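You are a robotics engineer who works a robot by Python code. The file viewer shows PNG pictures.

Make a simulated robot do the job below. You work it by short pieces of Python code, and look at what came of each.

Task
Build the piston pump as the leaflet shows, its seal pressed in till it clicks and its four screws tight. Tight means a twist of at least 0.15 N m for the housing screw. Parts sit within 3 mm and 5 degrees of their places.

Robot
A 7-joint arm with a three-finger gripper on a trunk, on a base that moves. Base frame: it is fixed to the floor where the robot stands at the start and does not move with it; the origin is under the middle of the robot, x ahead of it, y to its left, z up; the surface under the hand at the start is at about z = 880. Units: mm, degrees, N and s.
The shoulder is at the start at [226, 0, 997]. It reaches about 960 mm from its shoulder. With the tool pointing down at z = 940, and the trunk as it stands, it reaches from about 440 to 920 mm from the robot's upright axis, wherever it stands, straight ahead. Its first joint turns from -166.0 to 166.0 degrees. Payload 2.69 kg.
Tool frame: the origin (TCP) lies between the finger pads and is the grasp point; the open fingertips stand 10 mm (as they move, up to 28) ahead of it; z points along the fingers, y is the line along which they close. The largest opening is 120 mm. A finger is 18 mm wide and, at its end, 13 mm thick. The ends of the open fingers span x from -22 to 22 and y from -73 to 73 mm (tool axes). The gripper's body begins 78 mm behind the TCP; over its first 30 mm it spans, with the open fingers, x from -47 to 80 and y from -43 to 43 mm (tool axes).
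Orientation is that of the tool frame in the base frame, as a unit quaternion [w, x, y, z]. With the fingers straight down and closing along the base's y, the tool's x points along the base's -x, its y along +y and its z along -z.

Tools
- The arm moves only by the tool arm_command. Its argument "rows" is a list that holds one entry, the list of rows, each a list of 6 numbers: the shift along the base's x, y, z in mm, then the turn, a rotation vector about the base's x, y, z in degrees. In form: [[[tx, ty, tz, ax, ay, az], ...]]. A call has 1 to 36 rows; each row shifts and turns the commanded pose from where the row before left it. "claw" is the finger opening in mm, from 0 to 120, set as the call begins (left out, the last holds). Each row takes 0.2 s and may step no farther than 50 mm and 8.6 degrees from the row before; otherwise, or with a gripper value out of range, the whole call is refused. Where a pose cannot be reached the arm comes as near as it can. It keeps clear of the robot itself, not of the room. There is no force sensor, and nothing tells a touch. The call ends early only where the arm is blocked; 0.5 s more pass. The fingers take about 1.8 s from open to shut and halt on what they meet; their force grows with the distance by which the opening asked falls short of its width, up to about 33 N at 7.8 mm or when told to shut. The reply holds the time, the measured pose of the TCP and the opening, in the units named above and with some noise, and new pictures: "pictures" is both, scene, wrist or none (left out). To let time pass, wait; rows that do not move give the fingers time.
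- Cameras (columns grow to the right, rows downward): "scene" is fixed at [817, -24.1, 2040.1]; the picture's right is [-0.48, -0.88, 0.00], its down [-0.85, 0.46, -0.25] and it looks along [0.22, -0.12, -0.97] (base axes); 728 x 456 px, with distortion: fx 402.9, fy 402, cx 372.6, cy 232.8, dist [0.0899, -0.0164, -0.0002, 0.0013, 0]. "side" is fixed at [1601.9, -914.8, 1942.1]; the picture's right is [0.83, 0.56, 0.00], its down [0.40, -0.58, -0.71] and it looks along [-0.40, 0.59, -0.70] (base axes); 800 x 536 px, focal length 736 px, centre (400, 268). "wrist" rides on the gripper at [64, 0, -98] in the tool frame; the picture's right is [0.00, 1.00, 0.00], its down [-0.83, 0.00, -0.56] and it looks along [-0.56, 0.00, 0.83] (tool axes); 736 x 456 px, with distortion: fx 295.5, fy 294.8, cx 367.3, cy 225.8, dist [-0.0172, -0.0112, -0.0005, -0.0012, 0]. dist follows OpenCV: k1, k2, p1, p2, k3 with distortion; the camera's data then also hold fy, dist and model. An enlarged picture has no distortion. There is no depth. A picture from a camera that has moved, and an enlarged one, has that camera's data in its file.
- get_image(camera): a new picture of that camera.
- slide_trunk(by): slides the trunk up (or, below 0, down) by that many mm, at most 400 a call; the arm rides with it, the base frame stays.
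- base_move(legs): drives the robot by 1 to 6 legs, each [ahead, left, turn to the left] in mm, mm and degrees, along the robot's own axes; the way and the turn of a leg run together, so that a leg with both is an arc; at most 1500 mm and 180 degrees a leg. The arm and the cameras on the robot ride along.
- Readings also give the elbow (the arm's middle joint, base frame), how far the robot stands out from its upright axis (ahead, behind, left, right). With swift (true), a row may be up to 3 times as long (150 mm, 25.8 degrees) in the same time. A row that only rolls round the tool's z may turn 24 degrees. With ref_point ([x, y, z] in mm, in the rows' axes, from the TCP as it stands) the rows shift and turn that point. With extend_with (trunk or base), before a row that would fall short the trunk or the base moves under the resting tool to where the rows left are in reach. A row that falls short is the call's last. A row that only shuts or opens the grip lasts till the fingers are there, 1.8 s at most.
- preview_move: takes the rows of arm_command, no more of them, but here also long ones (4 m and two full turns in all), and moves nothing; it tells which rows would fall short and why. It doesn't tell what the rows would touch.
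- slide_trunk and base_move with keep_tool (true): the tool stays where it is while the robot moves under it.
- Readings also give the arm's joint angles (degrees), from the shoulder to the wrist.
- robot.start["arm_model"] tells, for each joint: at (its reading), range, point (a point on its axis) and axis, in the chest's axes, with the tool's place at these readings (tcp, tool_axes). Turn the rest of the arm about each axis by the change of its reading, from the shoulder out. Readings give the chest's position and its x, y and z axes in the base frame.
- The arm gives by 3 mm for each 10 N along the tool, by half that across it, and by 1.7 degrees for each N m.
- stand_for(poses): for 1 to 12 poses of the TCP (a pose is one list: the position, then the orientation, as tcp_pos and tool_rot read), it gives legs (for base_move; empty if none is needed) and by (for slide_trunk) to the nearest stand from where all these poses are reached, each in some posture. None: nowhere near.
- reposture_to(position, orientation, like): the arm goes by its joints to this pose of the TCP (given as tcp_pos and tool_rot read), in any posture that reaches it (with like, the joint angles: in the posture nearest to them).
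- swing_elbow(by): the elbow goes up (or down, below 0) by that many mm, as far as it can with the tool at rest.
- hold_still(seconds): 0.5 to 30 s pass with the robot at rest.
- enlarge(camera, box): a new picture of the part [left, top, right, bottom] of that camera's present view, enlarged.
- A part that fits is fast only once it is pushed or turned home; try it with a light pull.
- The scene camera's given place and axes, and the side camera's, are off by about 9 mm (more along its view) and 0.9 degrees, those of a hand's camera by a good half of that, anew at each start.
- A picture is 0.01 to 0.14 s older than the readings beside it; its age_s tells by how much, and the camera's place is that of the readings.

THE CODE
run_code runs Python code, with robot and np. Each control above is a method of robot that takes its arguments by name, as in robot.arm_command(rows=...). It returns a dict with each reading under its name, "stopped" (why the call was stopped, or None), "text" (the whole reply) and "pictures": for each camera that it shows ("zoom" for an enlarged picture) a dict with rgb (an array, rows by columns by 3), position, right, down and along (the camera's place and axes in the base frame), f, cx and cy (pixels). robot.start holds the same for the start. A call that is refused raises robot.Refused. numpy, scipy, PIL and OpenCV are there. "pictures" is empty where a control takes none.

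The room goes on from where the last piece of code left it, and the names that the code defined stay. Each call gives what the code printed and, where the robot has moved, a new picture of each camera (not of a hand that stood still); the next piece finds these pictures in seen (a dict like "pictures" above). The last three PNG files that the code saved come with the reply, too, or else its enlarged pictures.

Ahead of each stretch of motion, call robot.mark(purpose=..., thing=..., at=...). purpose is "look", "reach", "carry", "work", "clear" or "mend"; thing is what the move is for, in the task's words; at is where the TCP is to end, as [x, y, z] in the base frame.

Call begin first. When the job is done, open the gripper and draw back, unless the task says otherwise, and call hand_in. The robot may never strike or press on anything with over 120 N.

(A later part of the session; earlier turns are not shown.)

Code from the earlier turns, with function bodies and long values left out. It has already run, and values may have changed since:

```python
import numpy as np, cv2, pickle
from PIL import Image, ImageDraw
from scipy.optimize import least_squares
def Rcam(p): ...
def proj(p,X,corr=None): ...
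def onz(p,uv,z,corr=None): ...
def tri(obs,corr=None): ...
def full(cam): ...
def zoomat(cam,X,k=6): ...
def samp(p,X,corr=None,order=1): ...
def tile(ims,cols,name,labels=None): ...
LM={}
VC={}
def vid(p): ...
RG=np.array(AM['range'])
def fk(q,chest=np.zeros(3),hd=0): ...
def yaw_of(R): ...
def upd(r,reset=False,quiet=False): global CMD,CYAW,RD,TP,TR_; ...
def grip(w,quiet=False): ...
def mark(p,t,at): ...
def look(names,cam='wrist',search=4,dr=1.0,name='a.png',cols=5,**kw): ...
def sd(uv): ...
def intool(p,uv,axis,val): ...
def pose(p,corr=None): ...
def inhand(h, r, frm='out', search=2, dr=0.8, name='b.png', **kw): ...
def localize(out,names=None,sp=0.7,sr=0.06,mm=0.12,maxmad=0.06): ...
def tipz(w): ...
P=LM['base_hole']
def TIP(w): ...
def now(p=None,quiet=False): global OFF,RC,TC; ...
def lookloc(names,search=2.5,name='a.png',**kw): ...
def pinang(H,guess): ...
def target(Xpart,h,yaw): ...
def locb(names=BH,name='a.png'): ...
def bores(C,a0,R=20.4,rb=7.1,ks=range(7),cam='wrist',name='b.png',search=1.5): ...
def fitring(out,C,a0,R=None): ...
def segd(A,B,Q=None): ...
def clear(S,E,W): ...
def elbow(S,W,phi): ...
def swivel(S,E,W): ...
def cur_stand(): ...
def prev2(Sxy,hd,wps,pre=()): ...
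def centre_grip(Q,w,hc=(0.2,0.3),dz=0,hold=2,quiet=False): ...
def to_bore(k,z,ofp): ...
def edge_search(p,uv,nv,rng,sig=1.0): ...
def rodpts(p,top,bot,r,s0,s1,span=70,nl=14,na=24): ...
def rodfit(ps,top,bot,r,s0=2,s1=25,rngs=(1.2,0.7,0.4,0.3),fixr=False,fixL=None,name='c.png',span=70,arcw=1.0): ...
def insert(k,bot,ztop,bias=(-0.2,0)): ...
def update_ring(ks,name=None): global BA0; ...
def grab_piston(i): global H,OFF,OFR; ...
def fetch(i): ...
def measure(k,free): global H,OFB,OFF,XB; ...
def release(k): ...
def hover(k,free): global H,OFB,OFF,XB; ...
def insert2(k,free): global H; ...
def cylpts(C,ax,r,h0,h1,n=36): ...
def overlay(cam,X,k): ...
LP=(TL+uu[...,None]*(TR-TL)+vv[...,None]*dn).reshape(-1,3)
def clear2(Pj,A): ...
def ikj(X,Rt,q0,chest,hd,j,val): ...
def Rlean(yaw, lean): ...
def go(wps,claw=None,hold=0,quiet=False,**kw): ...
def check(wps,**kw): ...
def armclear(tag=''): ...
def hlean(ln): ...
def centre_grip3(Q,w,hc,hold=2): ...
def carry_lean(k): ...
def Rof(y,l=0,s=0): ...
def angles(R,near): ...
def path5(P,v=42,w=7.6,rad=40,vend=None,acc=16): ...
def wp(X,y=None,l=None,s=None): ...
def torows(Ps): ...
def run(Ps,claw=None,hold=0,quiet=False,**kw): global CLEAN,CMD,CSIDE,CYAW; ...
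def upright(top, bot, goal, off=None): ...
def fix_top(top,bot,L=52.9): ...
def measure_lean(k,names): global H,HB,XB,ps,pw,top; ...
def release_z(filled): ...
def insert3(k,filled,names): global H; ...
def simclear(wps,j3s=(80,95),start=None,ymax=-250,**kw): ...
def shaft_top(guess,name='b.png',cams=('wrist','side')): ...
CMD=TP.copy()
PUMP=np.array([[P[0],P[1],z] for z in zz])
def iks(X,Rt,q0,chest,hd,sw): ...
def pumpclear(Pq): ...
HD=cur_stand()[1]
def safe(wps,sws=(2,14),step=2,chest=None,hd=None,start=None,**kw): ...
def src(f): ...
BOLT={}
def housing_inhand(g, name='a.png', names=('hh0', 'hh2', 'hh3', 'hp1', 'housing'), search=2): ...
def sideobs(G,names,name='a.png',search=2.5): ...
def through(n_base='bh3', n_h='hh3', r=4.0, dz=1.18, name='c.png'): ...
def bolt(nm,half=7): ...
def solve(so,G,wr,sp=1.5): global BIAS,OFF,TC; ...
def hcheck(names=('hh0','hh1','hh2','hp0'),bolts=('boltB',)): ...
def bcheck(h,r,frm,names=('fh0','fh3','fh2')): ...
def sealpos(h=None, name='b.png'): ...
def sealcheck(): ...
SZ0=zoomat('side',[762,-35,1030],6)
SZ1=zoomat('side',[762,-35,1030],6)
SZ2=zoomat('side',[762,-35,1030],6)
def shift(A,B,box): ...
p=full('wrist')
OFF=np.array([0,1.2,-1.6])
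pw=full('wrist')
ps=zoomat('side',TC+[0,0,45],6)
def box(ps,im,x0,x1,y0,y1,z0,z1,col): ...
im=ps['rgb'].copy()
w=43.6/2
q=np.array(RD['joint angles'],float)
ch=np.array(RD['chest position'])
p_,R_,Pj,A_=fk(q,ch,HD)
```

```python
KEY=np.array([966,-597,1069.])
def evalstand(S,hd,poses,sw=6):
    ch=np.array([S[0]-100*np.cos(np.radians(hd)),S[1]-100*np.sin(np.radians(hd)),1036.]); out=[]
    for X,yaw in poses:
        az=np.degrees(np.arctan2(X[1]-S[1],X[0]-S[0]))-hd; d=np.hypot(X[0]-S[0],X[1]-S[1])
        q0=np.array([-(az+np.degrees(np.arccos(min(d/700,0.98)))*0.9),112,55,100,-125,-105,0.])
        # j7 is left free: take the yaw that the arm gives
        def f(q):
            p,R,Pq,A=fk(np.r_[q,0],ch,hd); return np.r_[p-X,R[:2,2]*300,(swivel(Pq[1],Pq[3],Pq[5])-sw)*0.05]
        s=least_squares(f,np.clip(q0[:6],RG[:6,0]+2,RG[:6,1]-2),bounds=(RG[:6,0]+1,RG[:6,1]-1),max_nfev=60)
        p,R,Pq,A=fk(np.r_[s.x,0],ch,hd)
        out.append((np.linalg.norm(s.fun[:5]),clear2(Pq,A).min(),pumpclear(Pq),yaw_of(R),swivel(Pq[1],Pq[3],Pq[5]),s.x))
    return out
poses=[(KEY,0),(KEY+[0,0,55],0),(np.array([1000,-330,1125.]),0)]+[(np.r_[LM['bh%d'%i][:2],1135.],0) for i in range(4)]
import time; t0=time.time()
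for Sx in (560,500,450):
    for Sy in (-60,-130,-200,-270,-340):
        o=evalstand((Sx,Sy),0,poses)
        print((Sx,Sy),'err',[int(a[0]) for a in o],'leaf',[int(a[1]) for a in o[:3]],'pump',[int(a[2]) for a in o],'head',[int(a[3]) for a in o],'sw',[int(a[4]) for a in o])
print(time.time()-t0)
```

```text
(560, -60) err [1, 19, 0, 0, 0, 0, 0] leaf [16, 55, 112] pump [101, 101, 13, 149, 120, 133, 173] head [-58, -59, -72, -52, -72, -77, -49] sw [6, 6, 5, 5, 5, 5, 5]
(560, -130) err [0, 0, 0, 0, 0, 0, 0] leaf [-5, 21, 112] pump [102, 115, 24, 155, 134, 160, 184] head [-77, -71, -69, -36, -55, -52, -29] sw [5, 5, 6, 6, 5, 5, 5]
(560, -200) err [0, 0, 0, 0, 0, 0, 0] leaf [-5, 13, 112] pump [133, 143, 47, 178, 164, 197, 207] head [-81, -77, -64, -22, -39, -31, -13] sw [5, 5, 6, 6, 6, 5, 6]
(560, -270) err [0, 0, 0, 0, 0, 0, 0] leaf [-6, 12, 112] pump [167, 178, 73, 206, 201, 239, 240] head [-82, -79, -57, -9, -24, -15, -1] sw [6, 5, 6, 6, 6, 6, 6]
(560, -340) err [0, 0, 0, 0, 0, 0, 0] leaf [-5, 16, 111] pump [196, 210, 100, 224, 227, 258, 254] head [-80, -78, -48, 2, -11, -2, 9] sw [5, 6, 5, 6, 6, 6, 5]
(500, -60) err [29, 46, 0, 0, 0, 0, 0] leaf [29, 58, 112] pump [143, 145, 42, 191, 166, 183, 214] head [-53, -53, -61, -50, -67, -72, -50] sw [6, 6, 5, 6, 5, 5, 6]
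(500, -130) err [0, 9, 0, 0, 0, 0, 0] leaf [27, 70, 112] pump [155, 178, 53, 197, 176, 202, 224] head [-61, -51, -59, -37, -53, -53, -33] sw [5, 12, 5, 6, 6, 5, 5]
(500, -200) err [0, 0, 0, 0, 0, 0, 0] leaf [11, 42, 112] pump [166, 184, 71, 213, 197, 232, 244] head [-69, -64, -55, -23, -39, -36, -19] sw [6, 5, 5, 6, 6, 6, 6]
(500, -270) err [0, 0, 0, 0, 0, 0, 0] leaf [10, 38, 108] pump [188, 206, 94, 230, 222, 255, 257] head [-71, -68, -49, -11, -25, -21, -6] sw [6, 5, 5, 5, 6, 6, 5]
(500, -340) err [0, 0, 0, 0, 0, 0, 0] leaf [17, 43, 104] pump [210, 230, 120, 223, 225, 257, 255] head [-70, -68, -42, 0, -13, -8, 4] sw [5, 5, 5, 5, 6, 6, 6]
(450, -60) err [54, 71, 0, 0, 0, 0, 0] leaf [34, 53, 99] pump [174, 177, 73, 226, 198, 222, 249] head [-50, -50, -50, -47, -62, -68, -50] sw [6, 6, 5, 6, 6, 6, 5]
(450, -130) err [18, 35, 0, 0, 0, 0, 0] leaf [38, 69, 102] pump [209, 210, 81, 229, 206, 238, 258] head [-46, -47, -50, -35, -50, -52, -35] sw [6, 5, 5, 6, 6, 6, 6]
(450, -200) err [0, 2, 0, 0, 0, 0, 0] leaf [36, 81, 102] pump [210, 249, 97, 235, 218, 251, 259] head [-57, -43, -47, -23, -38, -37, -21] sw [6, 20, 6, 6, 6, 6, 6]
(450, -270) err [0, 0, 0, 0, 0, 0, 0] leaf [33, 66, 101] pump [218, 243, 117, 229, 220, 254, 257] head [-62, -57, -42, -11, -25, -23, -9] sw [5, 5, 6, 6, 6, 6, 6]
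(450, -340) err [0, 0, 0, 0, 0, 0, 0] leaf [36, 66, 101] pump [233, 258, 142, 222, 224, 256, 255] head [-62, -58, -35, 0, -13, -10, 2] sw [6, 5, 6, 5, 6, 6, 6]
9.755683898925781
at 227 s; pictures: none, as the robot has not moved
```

```python
AZ=[38.92,-51.08,-141.08,128.92]; YS=[-119.1,-209.1,60.9,-29.1]
def pv(wps):
    Ps=[wp(CMD)]
    for w in wps:
        a=np.array(Ps[-1]); b=np.array(w); n=int(abs(b[3]-a[3])//100)+1
        Ps+= [list(a+(b-a)*k/n) for k in range(1,n+1)]
    return robot.preview_move(rows=[torows(np.array(Ps[1:]))])['text'][:400]
for i in range(4):
    X=LM['fh%d'%i]; print(i,pv([wp([X[0],X[1],1100],YS[i]),wp([X[0],X[1],1000],YS[i]),wp([X[0],X[1],960],YS[i])]))
S=cur_stand(); print(S)
o=evalstand((570,100),0.6,[(np.r_[LM['bh%d'%i][:2],966.],0) for i in range(4)]+[(np.r_[LM['screw%d'%i][:2],930.],0) for i in range(4)])
for a in o: print('err %.1f leaf %d pump %d head %d sw %d'%a[:5],a[5].round())
for Sx,Sy in [(420,-270),(420,-340),(400,-340),(420,-400),(380,-400),(400,-460)]:
    o=evalstand((Sx,Sy),0,poses,sw=3)
    print((Sx,Sy),'err',[int(a[0]) for a in o],'leaf',[int(a[1]) for a in o],'pump',[int(a[2]) for a in o],'head',[int(a[3]) for a in o],'sw',[int(a[4]) for a in o],'j6',[int(a[5][5]) for a in o])
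```

```text
0 every row is in reach
1 every row is in reach
2 every row is in reach
3 would fall short: row 2, 3 (row 2: joint 4 at its end (1 is at the shoulder); short by 7.0 mm and 0.0 degrees; the last pose is in reach with the trunk moved by -50.0 mm; with extend_with the robot looks for a place from which the rows are in reach)
(array([ 469.13,   99.93, 1036.26]), np.float64(0.6423377034618153))
err 0.0 leaf 183 pump 102 head -93 sw 5 [ -53.  105.   60.  141. -123.  -96.]
err 0.0 leaf 105 pump 95 head -106 sw 5 [ -34.  106.   64.  136. -120.  -96.]
err 0.0 leaf 145 pump 86 head -122 sw 6 [ -29.  105.   56.  146. -126.  -95.]
err 29.1 leaf 196 pump 110 head -99 sw 12 [ -54.  111.   52.  146. -135.  -93.]
err 0.0 leaf 131 pump 133 head -74 sw 5 [ -24.  104.   83.   98. -105.  -95.]
err 0.0 leaf 172 pump 119 head -66 sw 5 [ -18.  104.   86.   85. -103.  -96.]
err 0.0 leaf 219 pump 99 head -57 sw 6 [ -11.  103.   88.   69. -102.  -96.]
err 0.0 leaf 243 pump 65 head -46 sw 5 [  -1.  102.   91.   48. -100.  -98.]
(420, -270) err [0, 0, 0, 0, 0, 0, 0] leaf [36, 78, 92, 221, 158, 208, 261] pump [244, 280, 130, 222, 211, 251, 255] head [-55, -47, -37, -12, -26, -25, -11] sw [2, 7, 3, 2, 3, 3, 3] j6 [-109, -113, -113, -113, -112, -112, -112]
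(420, -340) err [0, 0, 0, 0, 0, 0, 0] leaf [37, 71, 95, 221, 158, 208, 261] pump [252, 282, 156, 214, 215, 253, 252] head [-56, -52, -30, 0, -14, -13, 0] sw [2, 3, 3, 3, 3, 3, 3] j6 [-109, -113, -113, -113, -113, -112, -113]
(400, -340) err [0, 0, 0, 0, 0, 0, 0] leaf [41, 79, 97, 221, 158, 208, 261] pump [270, 306, 175, 213, 215, 253, 252] head [-52, -46, -26, 0, -13, -13, 0] sw [3, 5, 3, 3, 3, 3, 3] j6 [-109, -113, -113, -113, -113, -112, -113]
(420, -400) err [0, 0, 0, 0, 0, 0, 0] leaf [40, 72, 99, 221, 158, 208, 261] pump [260, 292, 186, 208, 219, 254, 249] head [-55, -51, -24, 11, -4, -2, 11] sw [2, 3, 3, 3, 2, 3, 2] j6 [-108, -113, -113, -113, -113, -113, -113]
(380, -400) err [0, 0, 0, 0, 0, 0, 0] leaf [49, 85, 104, 221, 158, 208, 261] pump [295, 336, 232, 207, 218, 254, 248] head [-47, -41, -14, 13, -2, -3, 11] sw [2, 4, 5, 5, 3, 3, 3] j6 [-109, -113, -113, -113, -113, -113, -113]
(400, -460) err [0, 0, 0, 0, 0, 0, 0] leaf [48, 81, 105, 221, 158, 208, 261] pump [287, 321, 244, 204, 225, 255, 245] head [-48, -45, -11, 26, 7, 7, 22] sw [2, 3, 4, 7, 3, 3, 4] j6 [-108, -113, -113, -113, -113, -113, -113]
at 227 s; pictures: scene, wrist, side
```

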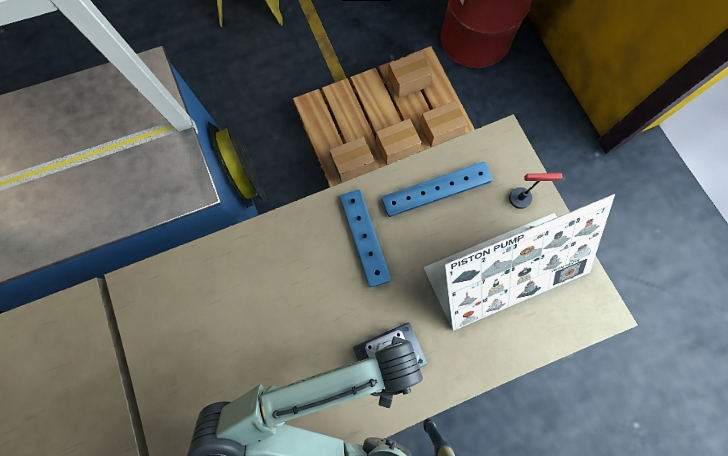

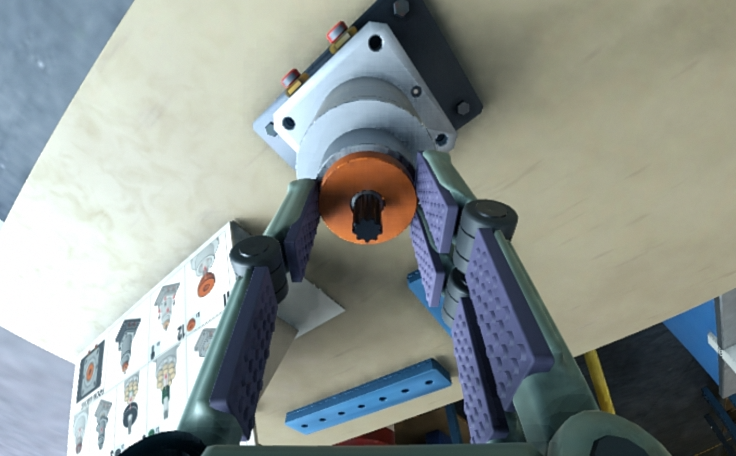

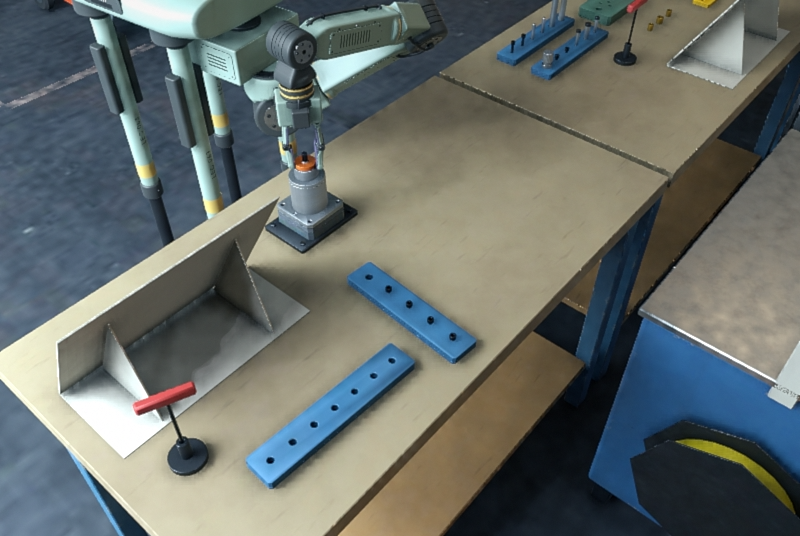

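```python
ps2=[(np.r_[LM['screw0'][:2],930.],0),(np.r_[LM['screw0'][:2],1000.],0),(np.array([900,-125,1000.]),0),(np.array([800,-130,1000.]),0),(np.r_[LM['bh2'][:2],966.],0),(np.r_[LM['bh3'][:2],966.],0),(np.array([850,60,1030.]),0)]
for Sx,Sy in [(430,-270),(420,-340),(430,-400),(400,-340),(400,-400)]:
  for sw in (0,10):
    o=evalstand((Sx,Sy),0,ps2,sw=sw)
    print((Sx,Sy),sw,'err',[int(a[0]) for a in o],'leaf',[int(a[1]) for a in o],'pump',[int(a[2]) for a in o],'head',[int(a[3]) for a in o],'j4',[int(a[5][3]) for a in o])
```

```text
(430, -270) 0 err [0, 0, 0, 0, 0, 0, 0] leaf [121, 129, 59, 68, 145, 211, 244] pump [-10, 28, 70, 106, 102, 102, 153] head [-22, -19, -33, -39, -31, -16, -6] j4 [70, 64, 96, 115, 126, 116, 84]
(430, -270) 10 err [0, 0, 0, 0, 0, 0, 0] leaf [119, 130, 59, 68, 145, 211, 244] pump [16, 54, 98, 123, 102, 102, 162] head [-20, -18, -30, -36, -27, -13, -4] j4 [70, 64, 96, 115, 126, 116, 84]
(420, -340) 0 err [0, 0, 0, 0, 0, 0, 0] leaf [100, 104, 59, 68, 145, 211, 244] pump [8, 51, 74, 114, 102, 102, 137] head [-11, -8, -22, -27, -18, -5, 6] j4 [59, 52, 89, 108, 117, 105, 69]
(420, -340) 10 err [0, 0, 0, 0, 0, 0, 0] leaf [98, 106, 59, 68, 145, 211, 244] pump [29, 70, 102, 129, 102, 102, 148] head [-10, -7, -20, -24, -15, -2, 7] j4 [59, 52, 89, 108, 117, 105, 69]
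(430, -400) 0 err [0, 0, 0, 0, 0, 0, 0] leaf [82, 83, 59, 68, 145, 211, 244] pump [35, 77, 84, 122, 102, 102, 124] head [-3, 0, -13, -18, -8, 4, 17] j4 [54, 46, 84, 103, 110, 96, 58]
(430, -400) 10 err [0, 0, 0, 0, 0, 0, 0] leaf [80, 86, 59, 68, 145, 211, 244] pump [50, 91, 111, 135, 102, 102, 135] head [-2, 1, -11, -15, -5, 6, 18] j4 [54, 46, 84, 103, 110, 96, 58]
(400, -340) 0 err [0, 0, 0, 0, 0, 0, 0] leaf [93, 94, 59, 68, 145, 211, 244] pump [19, 63, 75, 115, 102, 102, 136] head [-7, -3, -20, -27, -19, -5, 7] j4 [52, 43, 84, 105, 114, 102, 65]
(400, -340) 10 err [0, 0, 0, 0, 0, 0, 0] leaf [91, 96, 59, 68, 145, 211, 244] pump [35, 77, 102, 129, 102, 102, 146] head [-6, -3, -18, -24, -16, -3, 8] j4 [52, 43, 84, 105, 114, 102, 65]
(400, -400) 0 err [0, 0, 0, 0, 0, 0, 0] leaf [66, 61, 59, 68, 145, 211, 244] pump [56, 104, 87, 122, 102, 102, 121] head [2, 8, -11, -17, -9, 3, 19] j4 [41, 28, 77, 98, 106, 92, 49]
(400, -400) 10 err [0, 0, 0, 0, 0, 0, 0] leaf [66, 64, 59, 68, 145, 211, 244] pump [66, 112, 111, 135, 102, 102, 131] head [3, 9, -9, -14, -6, 5, 20] j4 [41, 28, 77, 98, 106, 92, 49]
at 227 s; pictures: none, as the robot has not moved
```

```python
mark('clear','seal',[P[0],P[1],1098])
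go([wp(CMD+np.array([0,0,-3.8]))],v=3,quiet=True)
grip(54,quiet=True)
go([wp([CMD[0],CMD[1],1097])],quiet=True)
OFF=np.array([-0.5,1.0,1.2]); now()
o=look(['fh0','fh3'],search=2,name=None); localize(o,mm=0.1)
Xs=np.array([761.9,-35.7,1043.0]); Fs=sealpos(RC.T@(Xs-TC),name='a.png'); print(tri([(F['p'],F['uv']) for F in Fs]))
o=look(['fh0','fh1','fh2'],cam='side',search=2,name=None)
Image.fromarray(zoomat('side',[762,-35,990],5)['rgb']).save('c.png')
```

```text
fh0 d [-0.09  0.17] r 5.17 mad 0.02
fh3 d [-0.26  0.3 ] r 5.17 mad 0.01
loc ['fh0', 'fh3'] shift [ 0.24 -0.23 -0.4 ] rot [-0.01  0.01 -0.02] sd [0.27 0.31 0.38] res [0.05 0.05]
TC [ 761.73  -35.82 1097.38] yaw -45.20 tilt [ 0.06 -0.04] OFF [-0.42  1.48  0.38]
[(array([ 762.08,  -35.84, 1043.  ]), np.float64(21.55), 0.03), (array([ 761.79,  -35.24, 1043.  ]), np.float64(21.48), 0.06)]
(array([ 762.05,  -35.66, 1043.35]), [0.10263555507998974, 0.10263555507974842])
fh0 d [ 0.43 -0.09] r 5.17 mad 0.06
fh1 d [ 0.4  -0.06] r 5.13 mad 0.05
fh2 d [ 0.43 -0.03] r 5.15 mad 0.03
at 229 s; pictures: scene, wrist, side, a.png, c.png
```

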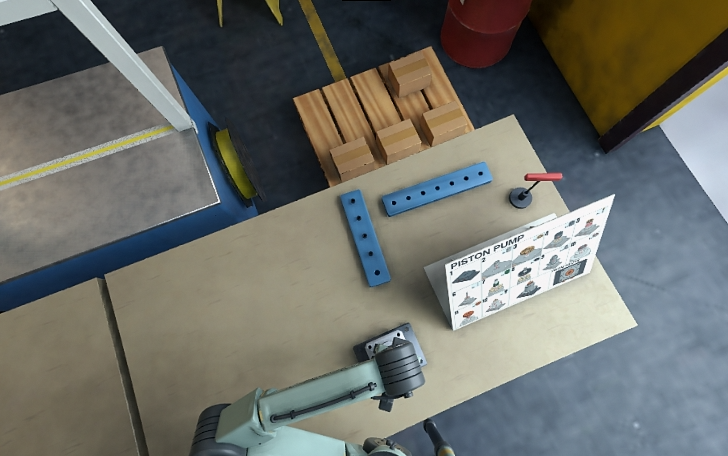

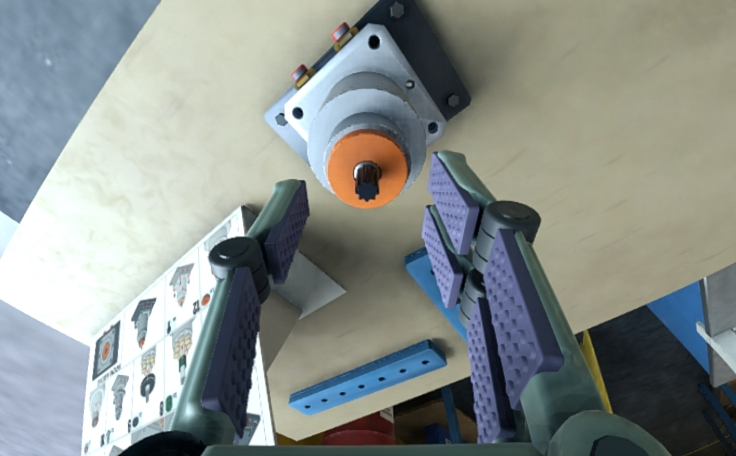

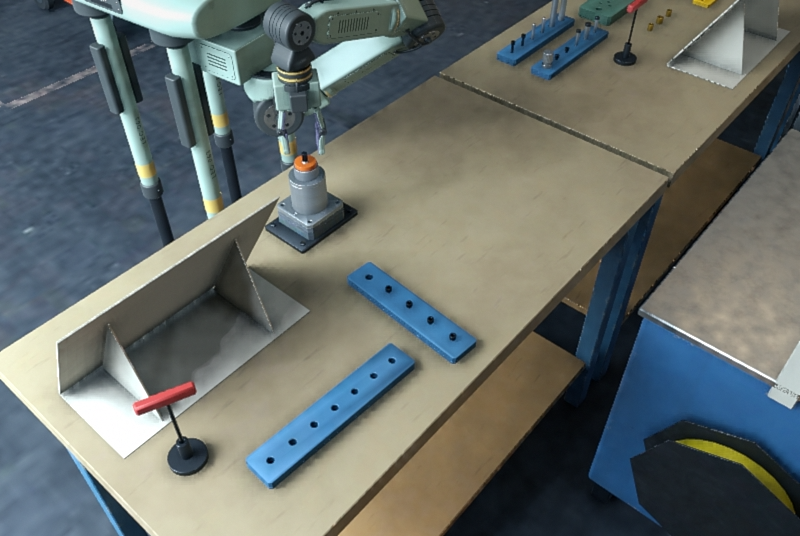

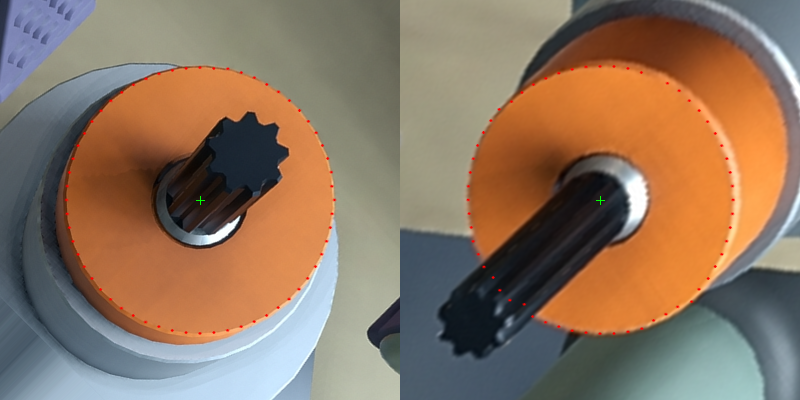

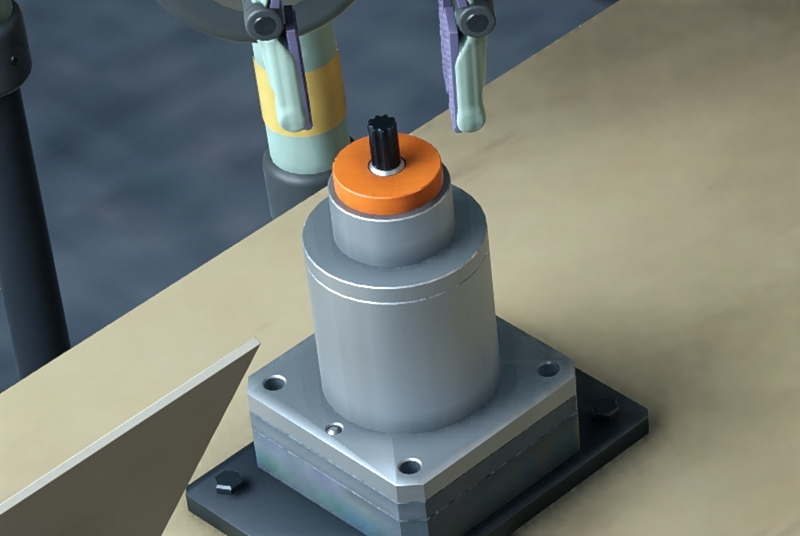

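```python
for i in range(4): LM['fh%d'%i]=LM['bh%d'%i]+[0.35,-0.03,10.25]
S3=LM['screw3']; mark('reach','housing screw',[S3[0],S3[1],930])
wps=[wp([850,-60,1102],-62),wp([S3[0],S3[1]-1.5,985],-127),wp([S3[0],S3[1]-1.5,934],-127)]
safe(wps,rad=[40,35,10])
go(wps,claw=24,rad=[40,35,10]); now()
o=look(['screw3','screw2'],search=3.5,name='a.png'); localize(o,mm=0.1)
print('screw in tool',RC.T@(S3-TC))
Image.fromarray(zoomat('wrist',S3,5)['rgb']).save('b.png')
Image.fromarray(zoomat('side',S3,6)['rgb']).save('c.png')
```

```text
15 rows; (arm-leaflet, arm-pump, hand-leaflet) [(119, 60, 100), (119, 63, 100)] every row is in reach
t 232.7 tcp [1192.2 -156.   934.2] yaw -126.77 tilt [-0.15 -0.21] | err [-2.02  1.61  0.2 ] 0.23 | grip 24.4 elbow [927.7, 78.7, 1104.2] q [-1.5, 100.1, 85.4, 48.0, -94.6, -100.0, 80.1] chest [468.7, 98.2, 1036.6] 
screw3 d [-0.33 -0.42] r 3.77 mad 0.00
screw2 d [-0.74  2.34] r 4.14 mad 0.21
loc ['screw3'] shift [ 0.25  0.3  -0.22] rot [ 0.01  0.   -0.  ] sd [0.17 0.18 0.7 ] res [0.01]
TC [1193.57 -155.48  934.15] yaw -126.79 tilt [ 0.01 -0.17] OFF [-0.65  2.13  0.15]
screw in tool [-0.06  0.85 24.06]
at 233 s; pictures: scene, wrist, side, a.png, b.png, c.png
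```

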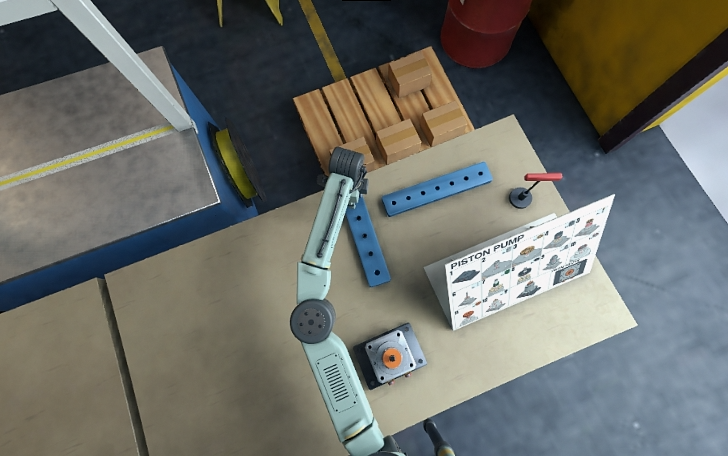

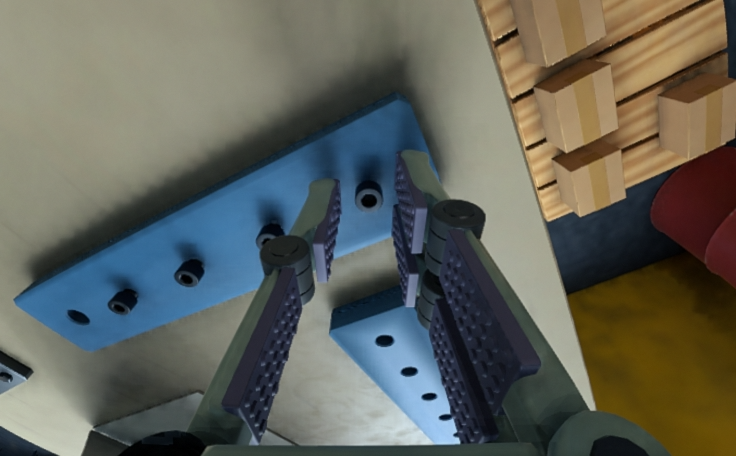

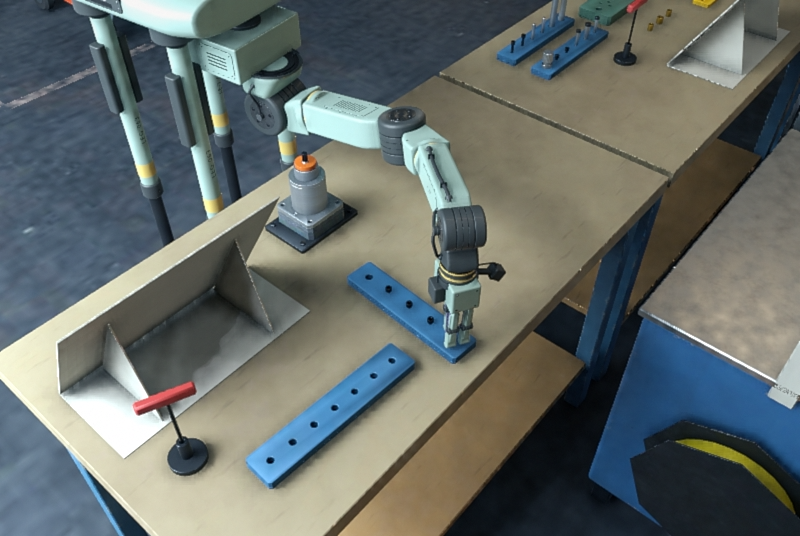

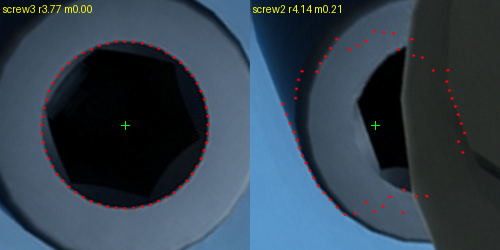

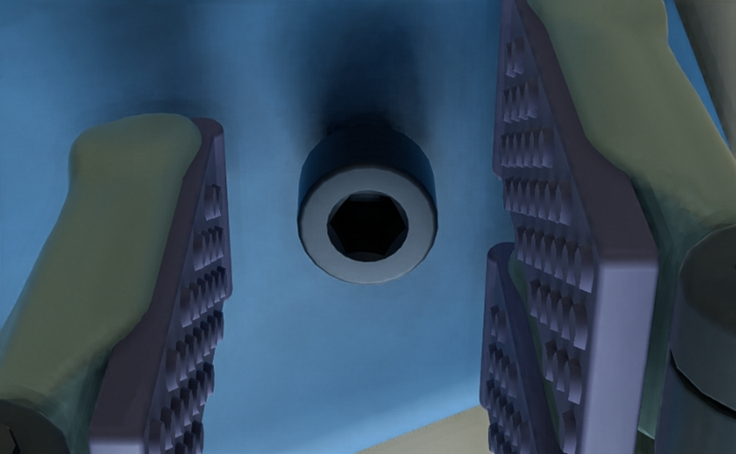

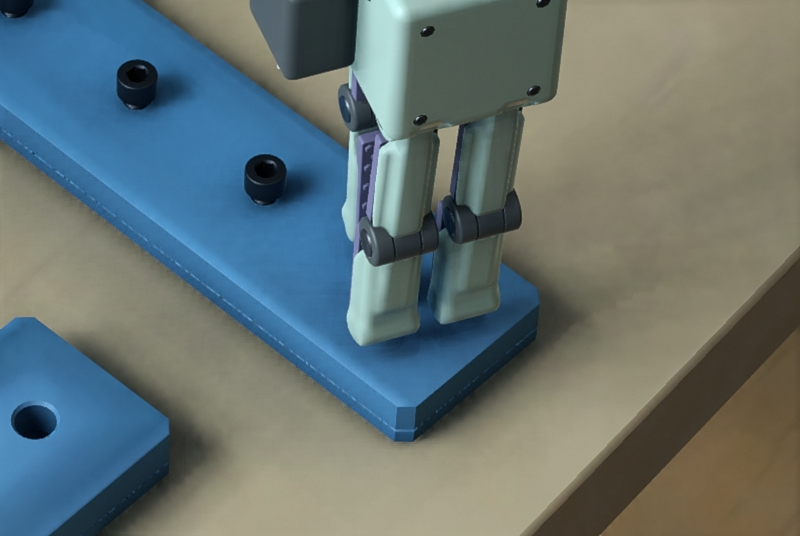

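```python
o=look(['screw3','screw1','screw0'],search=2.5,name='a.png'); localize(o,mm=0.12)
h=RC.T@(S3-TC); print('screw in tool',h)
d=RC@(h-np.array([0.2,0.7,17.9]))
go([wp(CMD+d)],claw=20,v=5,quiet=True); now()
o=look(['screw3','screw1','screw0'],search=2.5,name='a.png'); localize(o,mm=0.12)
h=RC.T@(S3-TC); print('screw in tool',h)
centre_grip3(S3,6,(0.2,0.7,17.9),hold=2)
H=inhand(np.array([0.2,0.7,17.9]),3.77,'out',name='b.png',dr=0.5)
Image.fromarray(zoomat('wrist',S3,6)['rgb']).save('c.png')
```

```text
screw3 d [0.   0.01] r 3.77 mad 0.00
screw1 d [-0.24 -0.01] r 3.77 mad 0.01
screw0 d [-0.33  0.04] r 3.77 mad 0.02
loc ['screw3', 'screw1', 'screw0'] shift [-0.06 -0.08 -0.21] rot [0.   0.   0.01] sd [0.17 0.17 0.25] res [0.02 0.03 0.01]
TC [1193.51 -155.56  933.95] yaw -126.80 tilt [ 0.02 -0.18] OFF [-0.71  2.04 -0.05]
screw in tool [ 0.05  0.84 23.86]
screw3 d [-0.56 -0.27] r 3.76 mad 0.00
screw1 d [-0.55 -0.22] r 3.76 mad 0.01
screw0 d [-0.61 -0.21] r 3.76 mad 0.02
loc ['screw3', 'screw1', 'screw0'] shift [ 0.51  0.23 -0.05] rot [ 0.    0.   -0.01] sd [0.17 0.17 0.25] res [0.03 0.02 0.01]
TC [1193.37 -155.39  928.25] yaw -126.81 tilt [-0.03 -0.23] OFF [-0.87  2.44  0.2 ]
screw in tool [-0.    1.06 18.16]
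grip 11.6
in hand [ 0.82  0.66 17.9 ] r 3.77 mad 0.02 by size [ 0.75  0.66 18.02]
at 235 s; pictures: scene, wrist, side, a.png, b.png, c.png
```

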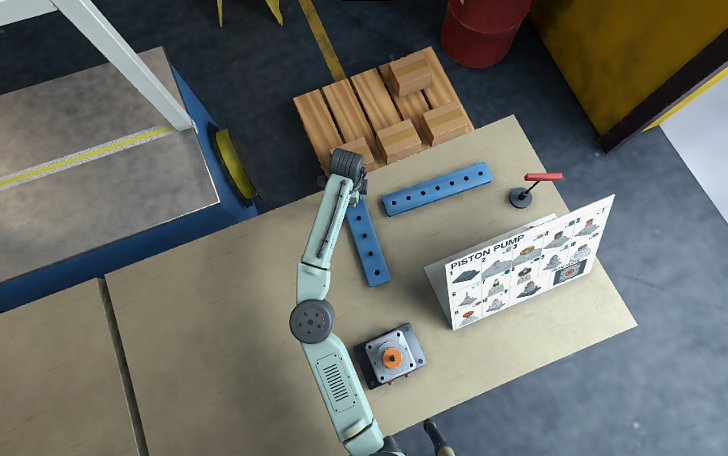

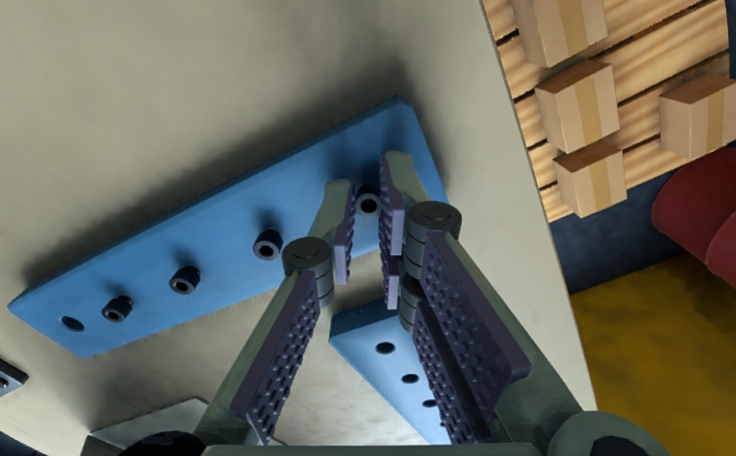

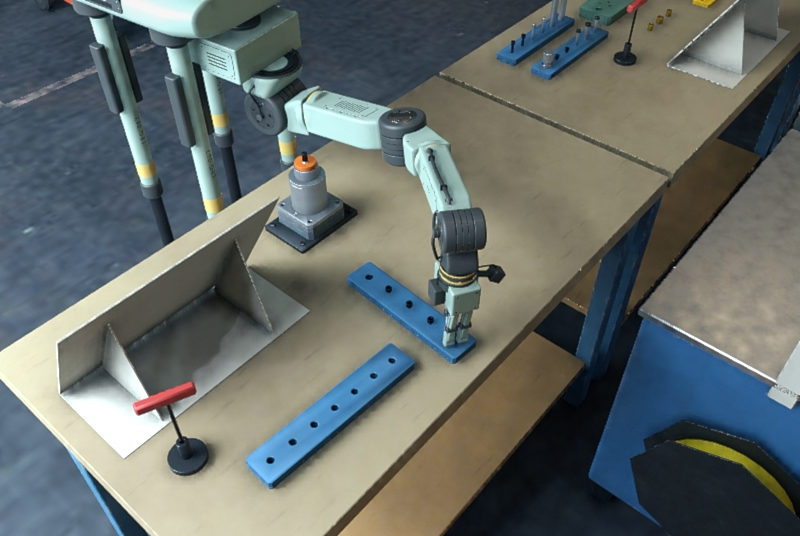

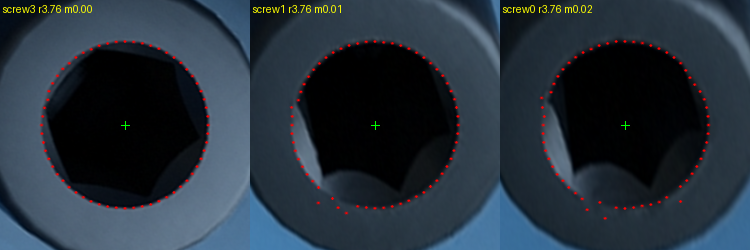

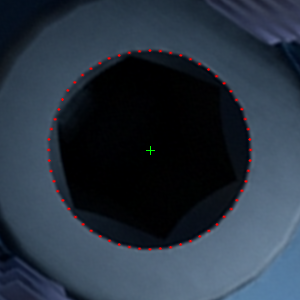

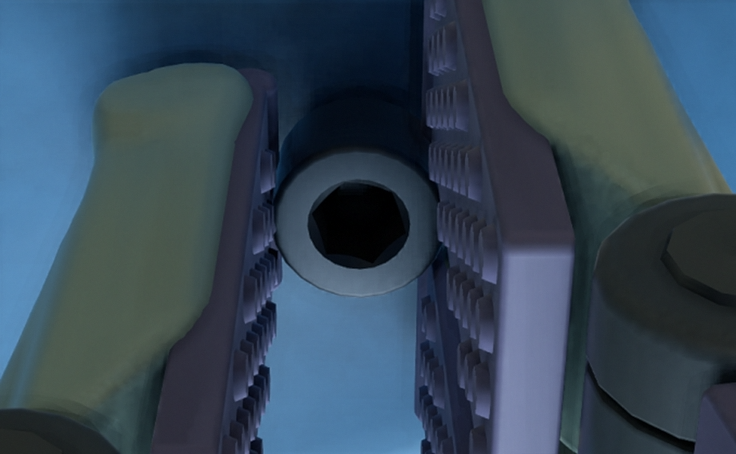

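```python
H=np.array([0.6,0.66,18.0])
def outw(i): return np.array([np.cos(np.radians(AZ[i])),np.sin(np.radians(AZ[i])),0])
def hoverT(i,z,out=0,off=(-0.3,1.3,0.8)):
    X=LM['fh%d'%i]+outw(i)*out; return np.array([X[0],X[1],z])-Rof(YS[i])@np.array([H[0],H[1],0])-np.array(off)
T=hoverT(1,987,1.5); mark('carry','housing screw',np.r_[LM['fh1'][:2],964])
wps=[wp([CMD[0],CMD[1],985]),wp(T+outw(1)*35+[25,0,6],YS[1]),wp(T,YS[1])]
safe(wps,rad=[25,25,10])
go(wps,rad=[25,25,10],vend=4); now()
H2=inhand(H,3.77,'out',name='b.png',dr=0.5)
o=look(['fh1'],search=3,name='a.png')
Image.fromarray(zoomat('side',LM['fh1']+[0,0,30],6)['rgb']).save('c.png')
```

```text
16 rows; (arm-leaflet, arm-pump, hand-leaflet) [(68, 61, 68), (68, 63, 68)] every row is in reach
t 238.4 tcp [797.8 -79.3 989. ] yaw 151.29 tilt [-0.19  0.17] | err [-1.88  3.08  2.8 ] 0.39 | grip 11.6 elbow [871.0, 266.3, 1150.6] q [-33.5, 105.9, 60.5, 133.7, -122.3, -98.9, 102.3] chest [469.6, 100.1, 1034.3] 
in hand [ 0.77  0.71 18.  ] r 3.79 mad 0.02 by size [ 1.03  0.7  17.54]
fh1 d [0.76 0.59] r 5.14 mad 0.01
at 238 s; pictures: scene, wrist, side, b.png, a.png, c.png
```

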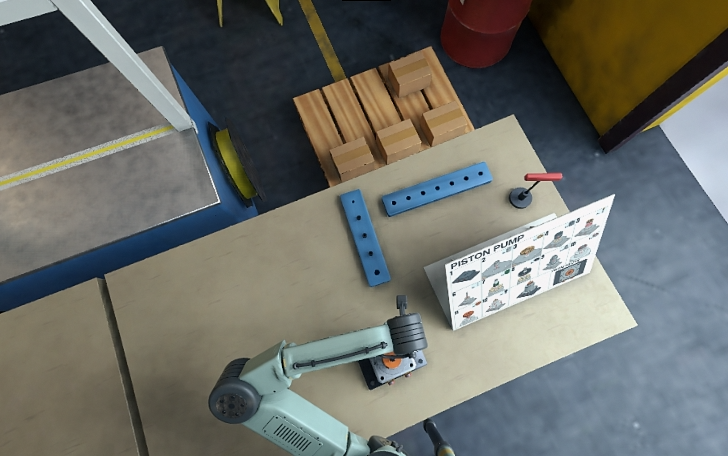

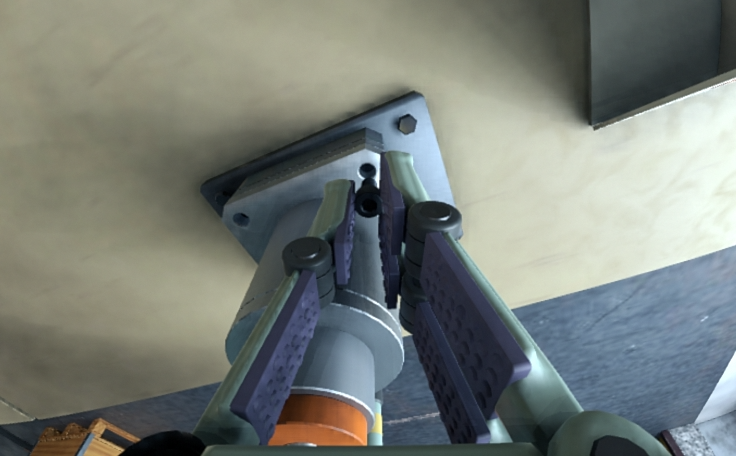

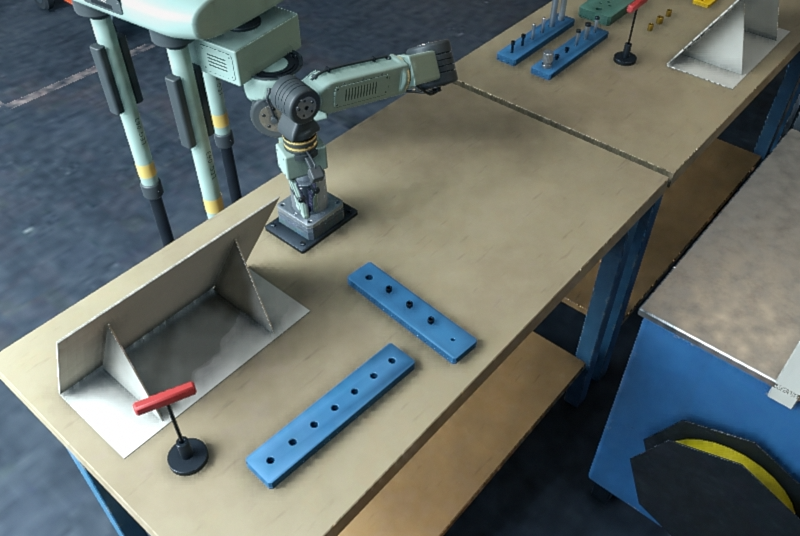

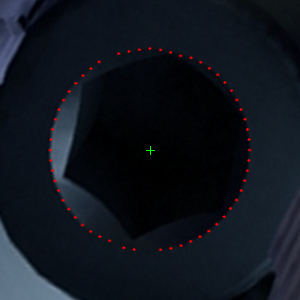

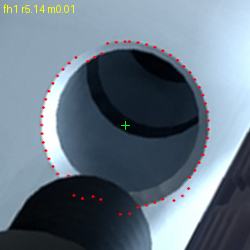

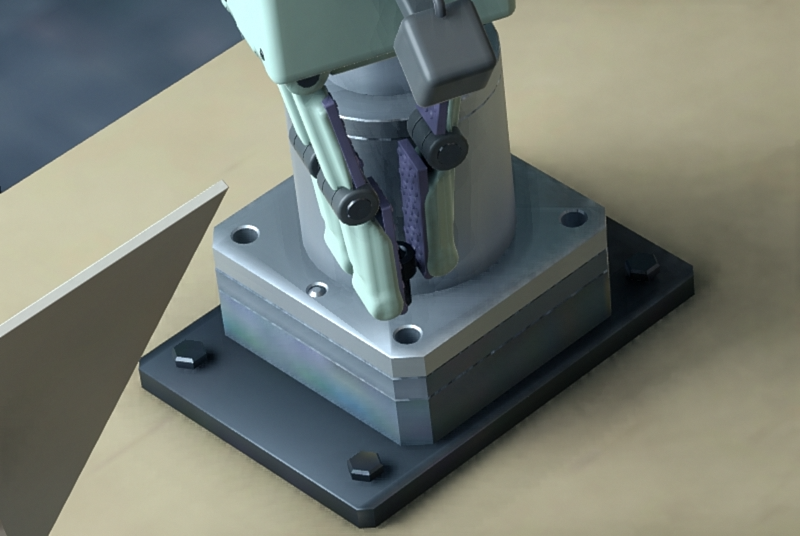

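```python
o=look(['fh1','fh0'],search=3,name='a.png'); localize(o,mm=0.1)
H=np.array([0.85,0.7,17.8]); top=TC+RC@H
pw=zoomat('wrist',top+[0,0,-20],6); ps=zoomat('side',top+[0,0,-20],6)
def gam(im,g=0.55): return np.clip((im/255.)**g*255,0,255).astype(np.uint8)
def wire2(p,circs,c,half,k):
    q=dict(p); q['rgb']=gam(p['rgb']); u,v=proj(p,c)
    M=np.array([[k,0,half*k-k*(u-.5)],[0,k,half*k-k*(v-.5)]]); im=cv2.warpAffine(q['rgb'],M,(2*half*k,2*half*k),flags=cv2.INTER_CUBIC)
    a=np.linspace(0,2*np.pi,36,endpoint=False)
    for C,r in circs:
        for uv in proj(p,np.array(C)+r*np.stack([np.cos(a),np.sin(a),0*a],-1)):
            x=(uv-[u,v])*k+half*k-.5; cv2.circle(im,(int(x[0]*16),int(x[1]*16)),14,(255,0,0),-1,cv2.LINE_AA,4)
    return im
cs=[(top,6.5),(top-[0,0,8],6.5),(top-[0,0,28],3.7)]
tile([wire2(pw,cs,top-[0,0,15],200,1),wire2(ps,cs,top-[0,0,15],50,4)],2,'b.png')
print(top)
```

```text
fh1 d [0.77 0.58] r 5.14 mad 0.01
fh0 d [0.73 0.31] r 5.11 mad 0.07
loc ['fh1'] shift [-0.66 -0.58  0.14] rot [-0.01  0.01  0.  ] sd [0.19 0.23 0.69] res [0.02]
TC [798.01 -80.42 987.48] yaw 151.26 tilt [-0.22  0.12] OFF [-1.67  1.96  1.28]
[798.35 -81.41 969.68]
at 238 s; pictures: a.png, b.png
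```

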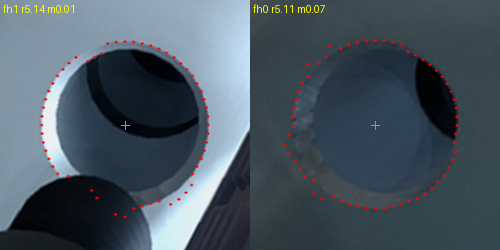

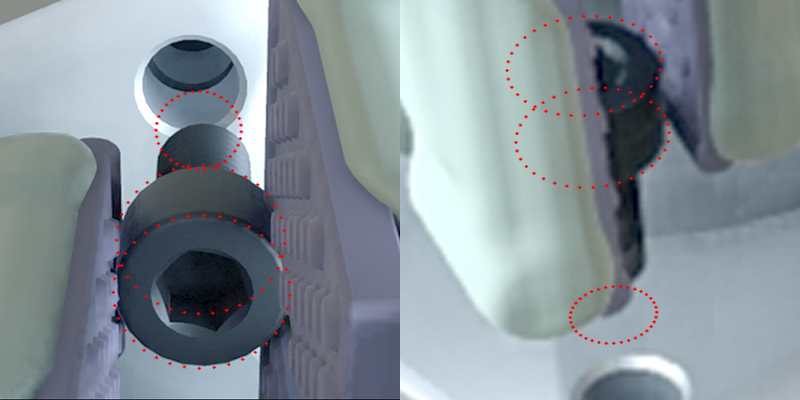

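```python
def tipfit(L,r=3.75,search=2.0,show=True):
    top=TC+RC@H; C=top+RC@np.array([0,0,L]); p=zoomat('wrist',C,6); o,_=pose(p)
    e=o-C; e[2]=0; e/=np.linalg.norm(e); l=np.cross([0,0,1],e)
    a=np.radians(np.linspace(-75,75,41)); N=np.cos(a)[:,None]*e+np.sin(a)[:,None]*l; best=[]
    for rr in ([r] if np.ndim(r)==0 else r):
      for dx in np.arange(-search,search+.01,.1):
        for dy in np.arange(-1.5,1.51,.1):
            Cc=C+dx*e+dy*l; I=np.log(samp(p,np.vstack([Cc+N*(rr+.15),Cc+N*(rr-.15)])).mean(-1)+8)
            best.append((np.clip(I[:41]-I[41:],-.3,.7).sum(),dx,dy,rr))
    s,dx,dy,rr=max(best); Cc=C+dx*e+dy*l; print('L',L,'tip offset (to camera, across) %.2f %.2f r %.2f score %.1f'%(dx,dy,rr,s),Cc)
    return Cc,rr,p
Cc,rr,pw=tipfit(21.0,r=[3.5,3.6,3.7,3.8,3.9])
oo,_=pose(pw); ims=[wire2(pw,[(Cc,rr),(top-[0,0,8],6.5)],top-[0,0,15],200,1)]
for L in (20,21,22):
    C2=oo+(Cc-oo)*((top[2]-L-oo[2])/(Cc[2]-oo[2])); print(L,C2-top); ims.append(wire2(ps,[(top,6.5),(C2,rr)],top-[0,0,15],50,4))
tile(ims,4,'b.png')
```

```text
L 21.0 tip offset (to camera, across) 0.20 -0.40 r 3.80 score 27.0 [798.26 -81.81 948.68]
20 [  0.35  -0.63 -20.  ]
21 [ -0.09  -0.4  -21.  ]
22 [ -0.53  -0.18 -22.  ]
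at 238 s; pictures: b.png
```

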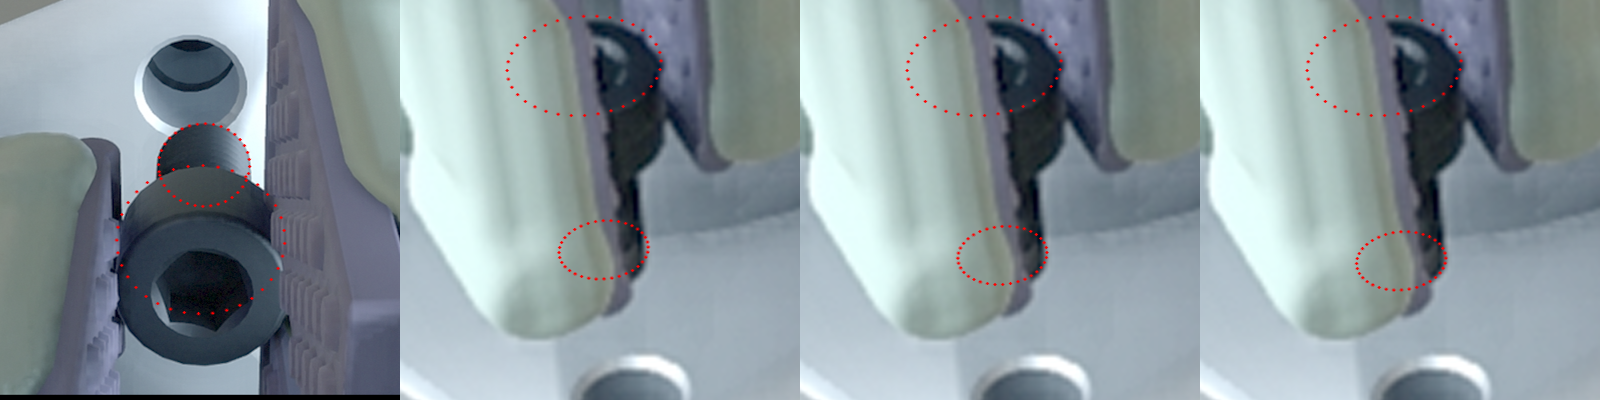

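```python
TIPT=RC.T@(oo+(Cc-oo)*((top[2]-21.3-oo[2])/(Cc[2]-oo[2]))-TC); print('tip in tool',TIPT)
def addbolt(nm,X):
    BOLT[nm]=(zoomat('wrist',X,6),np.array(X,float))
addbolt('b1',onz(full('wrist'),(407,124),893))
e=LM['fh1']-(TC+RC@TIPT); print(e)
go([wp(CMD+[e[0],e[1],-5]),wp(CMD+[e[0],e[1],e[2]+2.5])],v=6,rad=2,vend=3); now()
def locbolt(nms,extra=(),sg=0.15):
    wr=[(bolt(n),sg) for n in nms]+list(extra)
    def f(x):
        r=[x/np.array([1.5,1.5,0.8])]
        for (o,d,X),s_ in wr:
            e=X-(o+x); r.append((e-d*(e@d))/s_)
        return np.concatenate(r)
    s=least_squares(f,np.zeros(3),loss='soft_l1'); p=full('wrist'); VC[vid(p)][:3]+=Rcam(p).T@s.x; now(p); print('shift',s.x,'res',abs(s.fun[3:]).max())
addb=locbolt(['b1'])
o=look(['fh1','fh0'],search=2,name='a.png')
print('tip - hole',TC+RC@TIPT-LM['fh1'])
pw=zoomat('wrist',LM['fh1'],6); ps=zoomat('side',LM['fh1'],6); cs=[(LM['fh1'],5.16),(TC+RC@TIPT,3.8)]
tile([wire2(pw,cs,LM['fh1'],100,2),wire2(ps,cs,LM['fh1'],50,4)],2,'b.png')
```

```text
tip in tool [ 0.91  1.1  39.1 ]
[  0.52   0.96 -15.99]
t 239.4 tcp [799.1 -79.2 974.2] yaw 151.29 tilt [-0.17  0.28] | err [-1.1   2.22  1.49] 0.39 | grip 11.6 elbow [871.0, 266.7, 1141.9] q [-33.6, 104.7, 62.3, 135.0, -120.4, -98.1, 102.1] chest [469.7, 100.1, 1034.4] 
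b1 seen at offset [-0.5   0.25] ncc 0.99
TC [799.31 -79.62 974.02] yaw 151.18 tilt [-0.25  0.21] OFF [-0.88  1.8   1.32]
shift [ 0.48 -0.25 -0.04] res 0.030516364647089254
fh1 d [-0.91  0.64] r 6.19 mad 0.16
fh0 d [0.21 0.34] r 5.16 mad 0.04
tip - hole [ 0.77 -0.1   2.53]
at 239 s; pictures: scene, wrist, side, a.png, b.png
```

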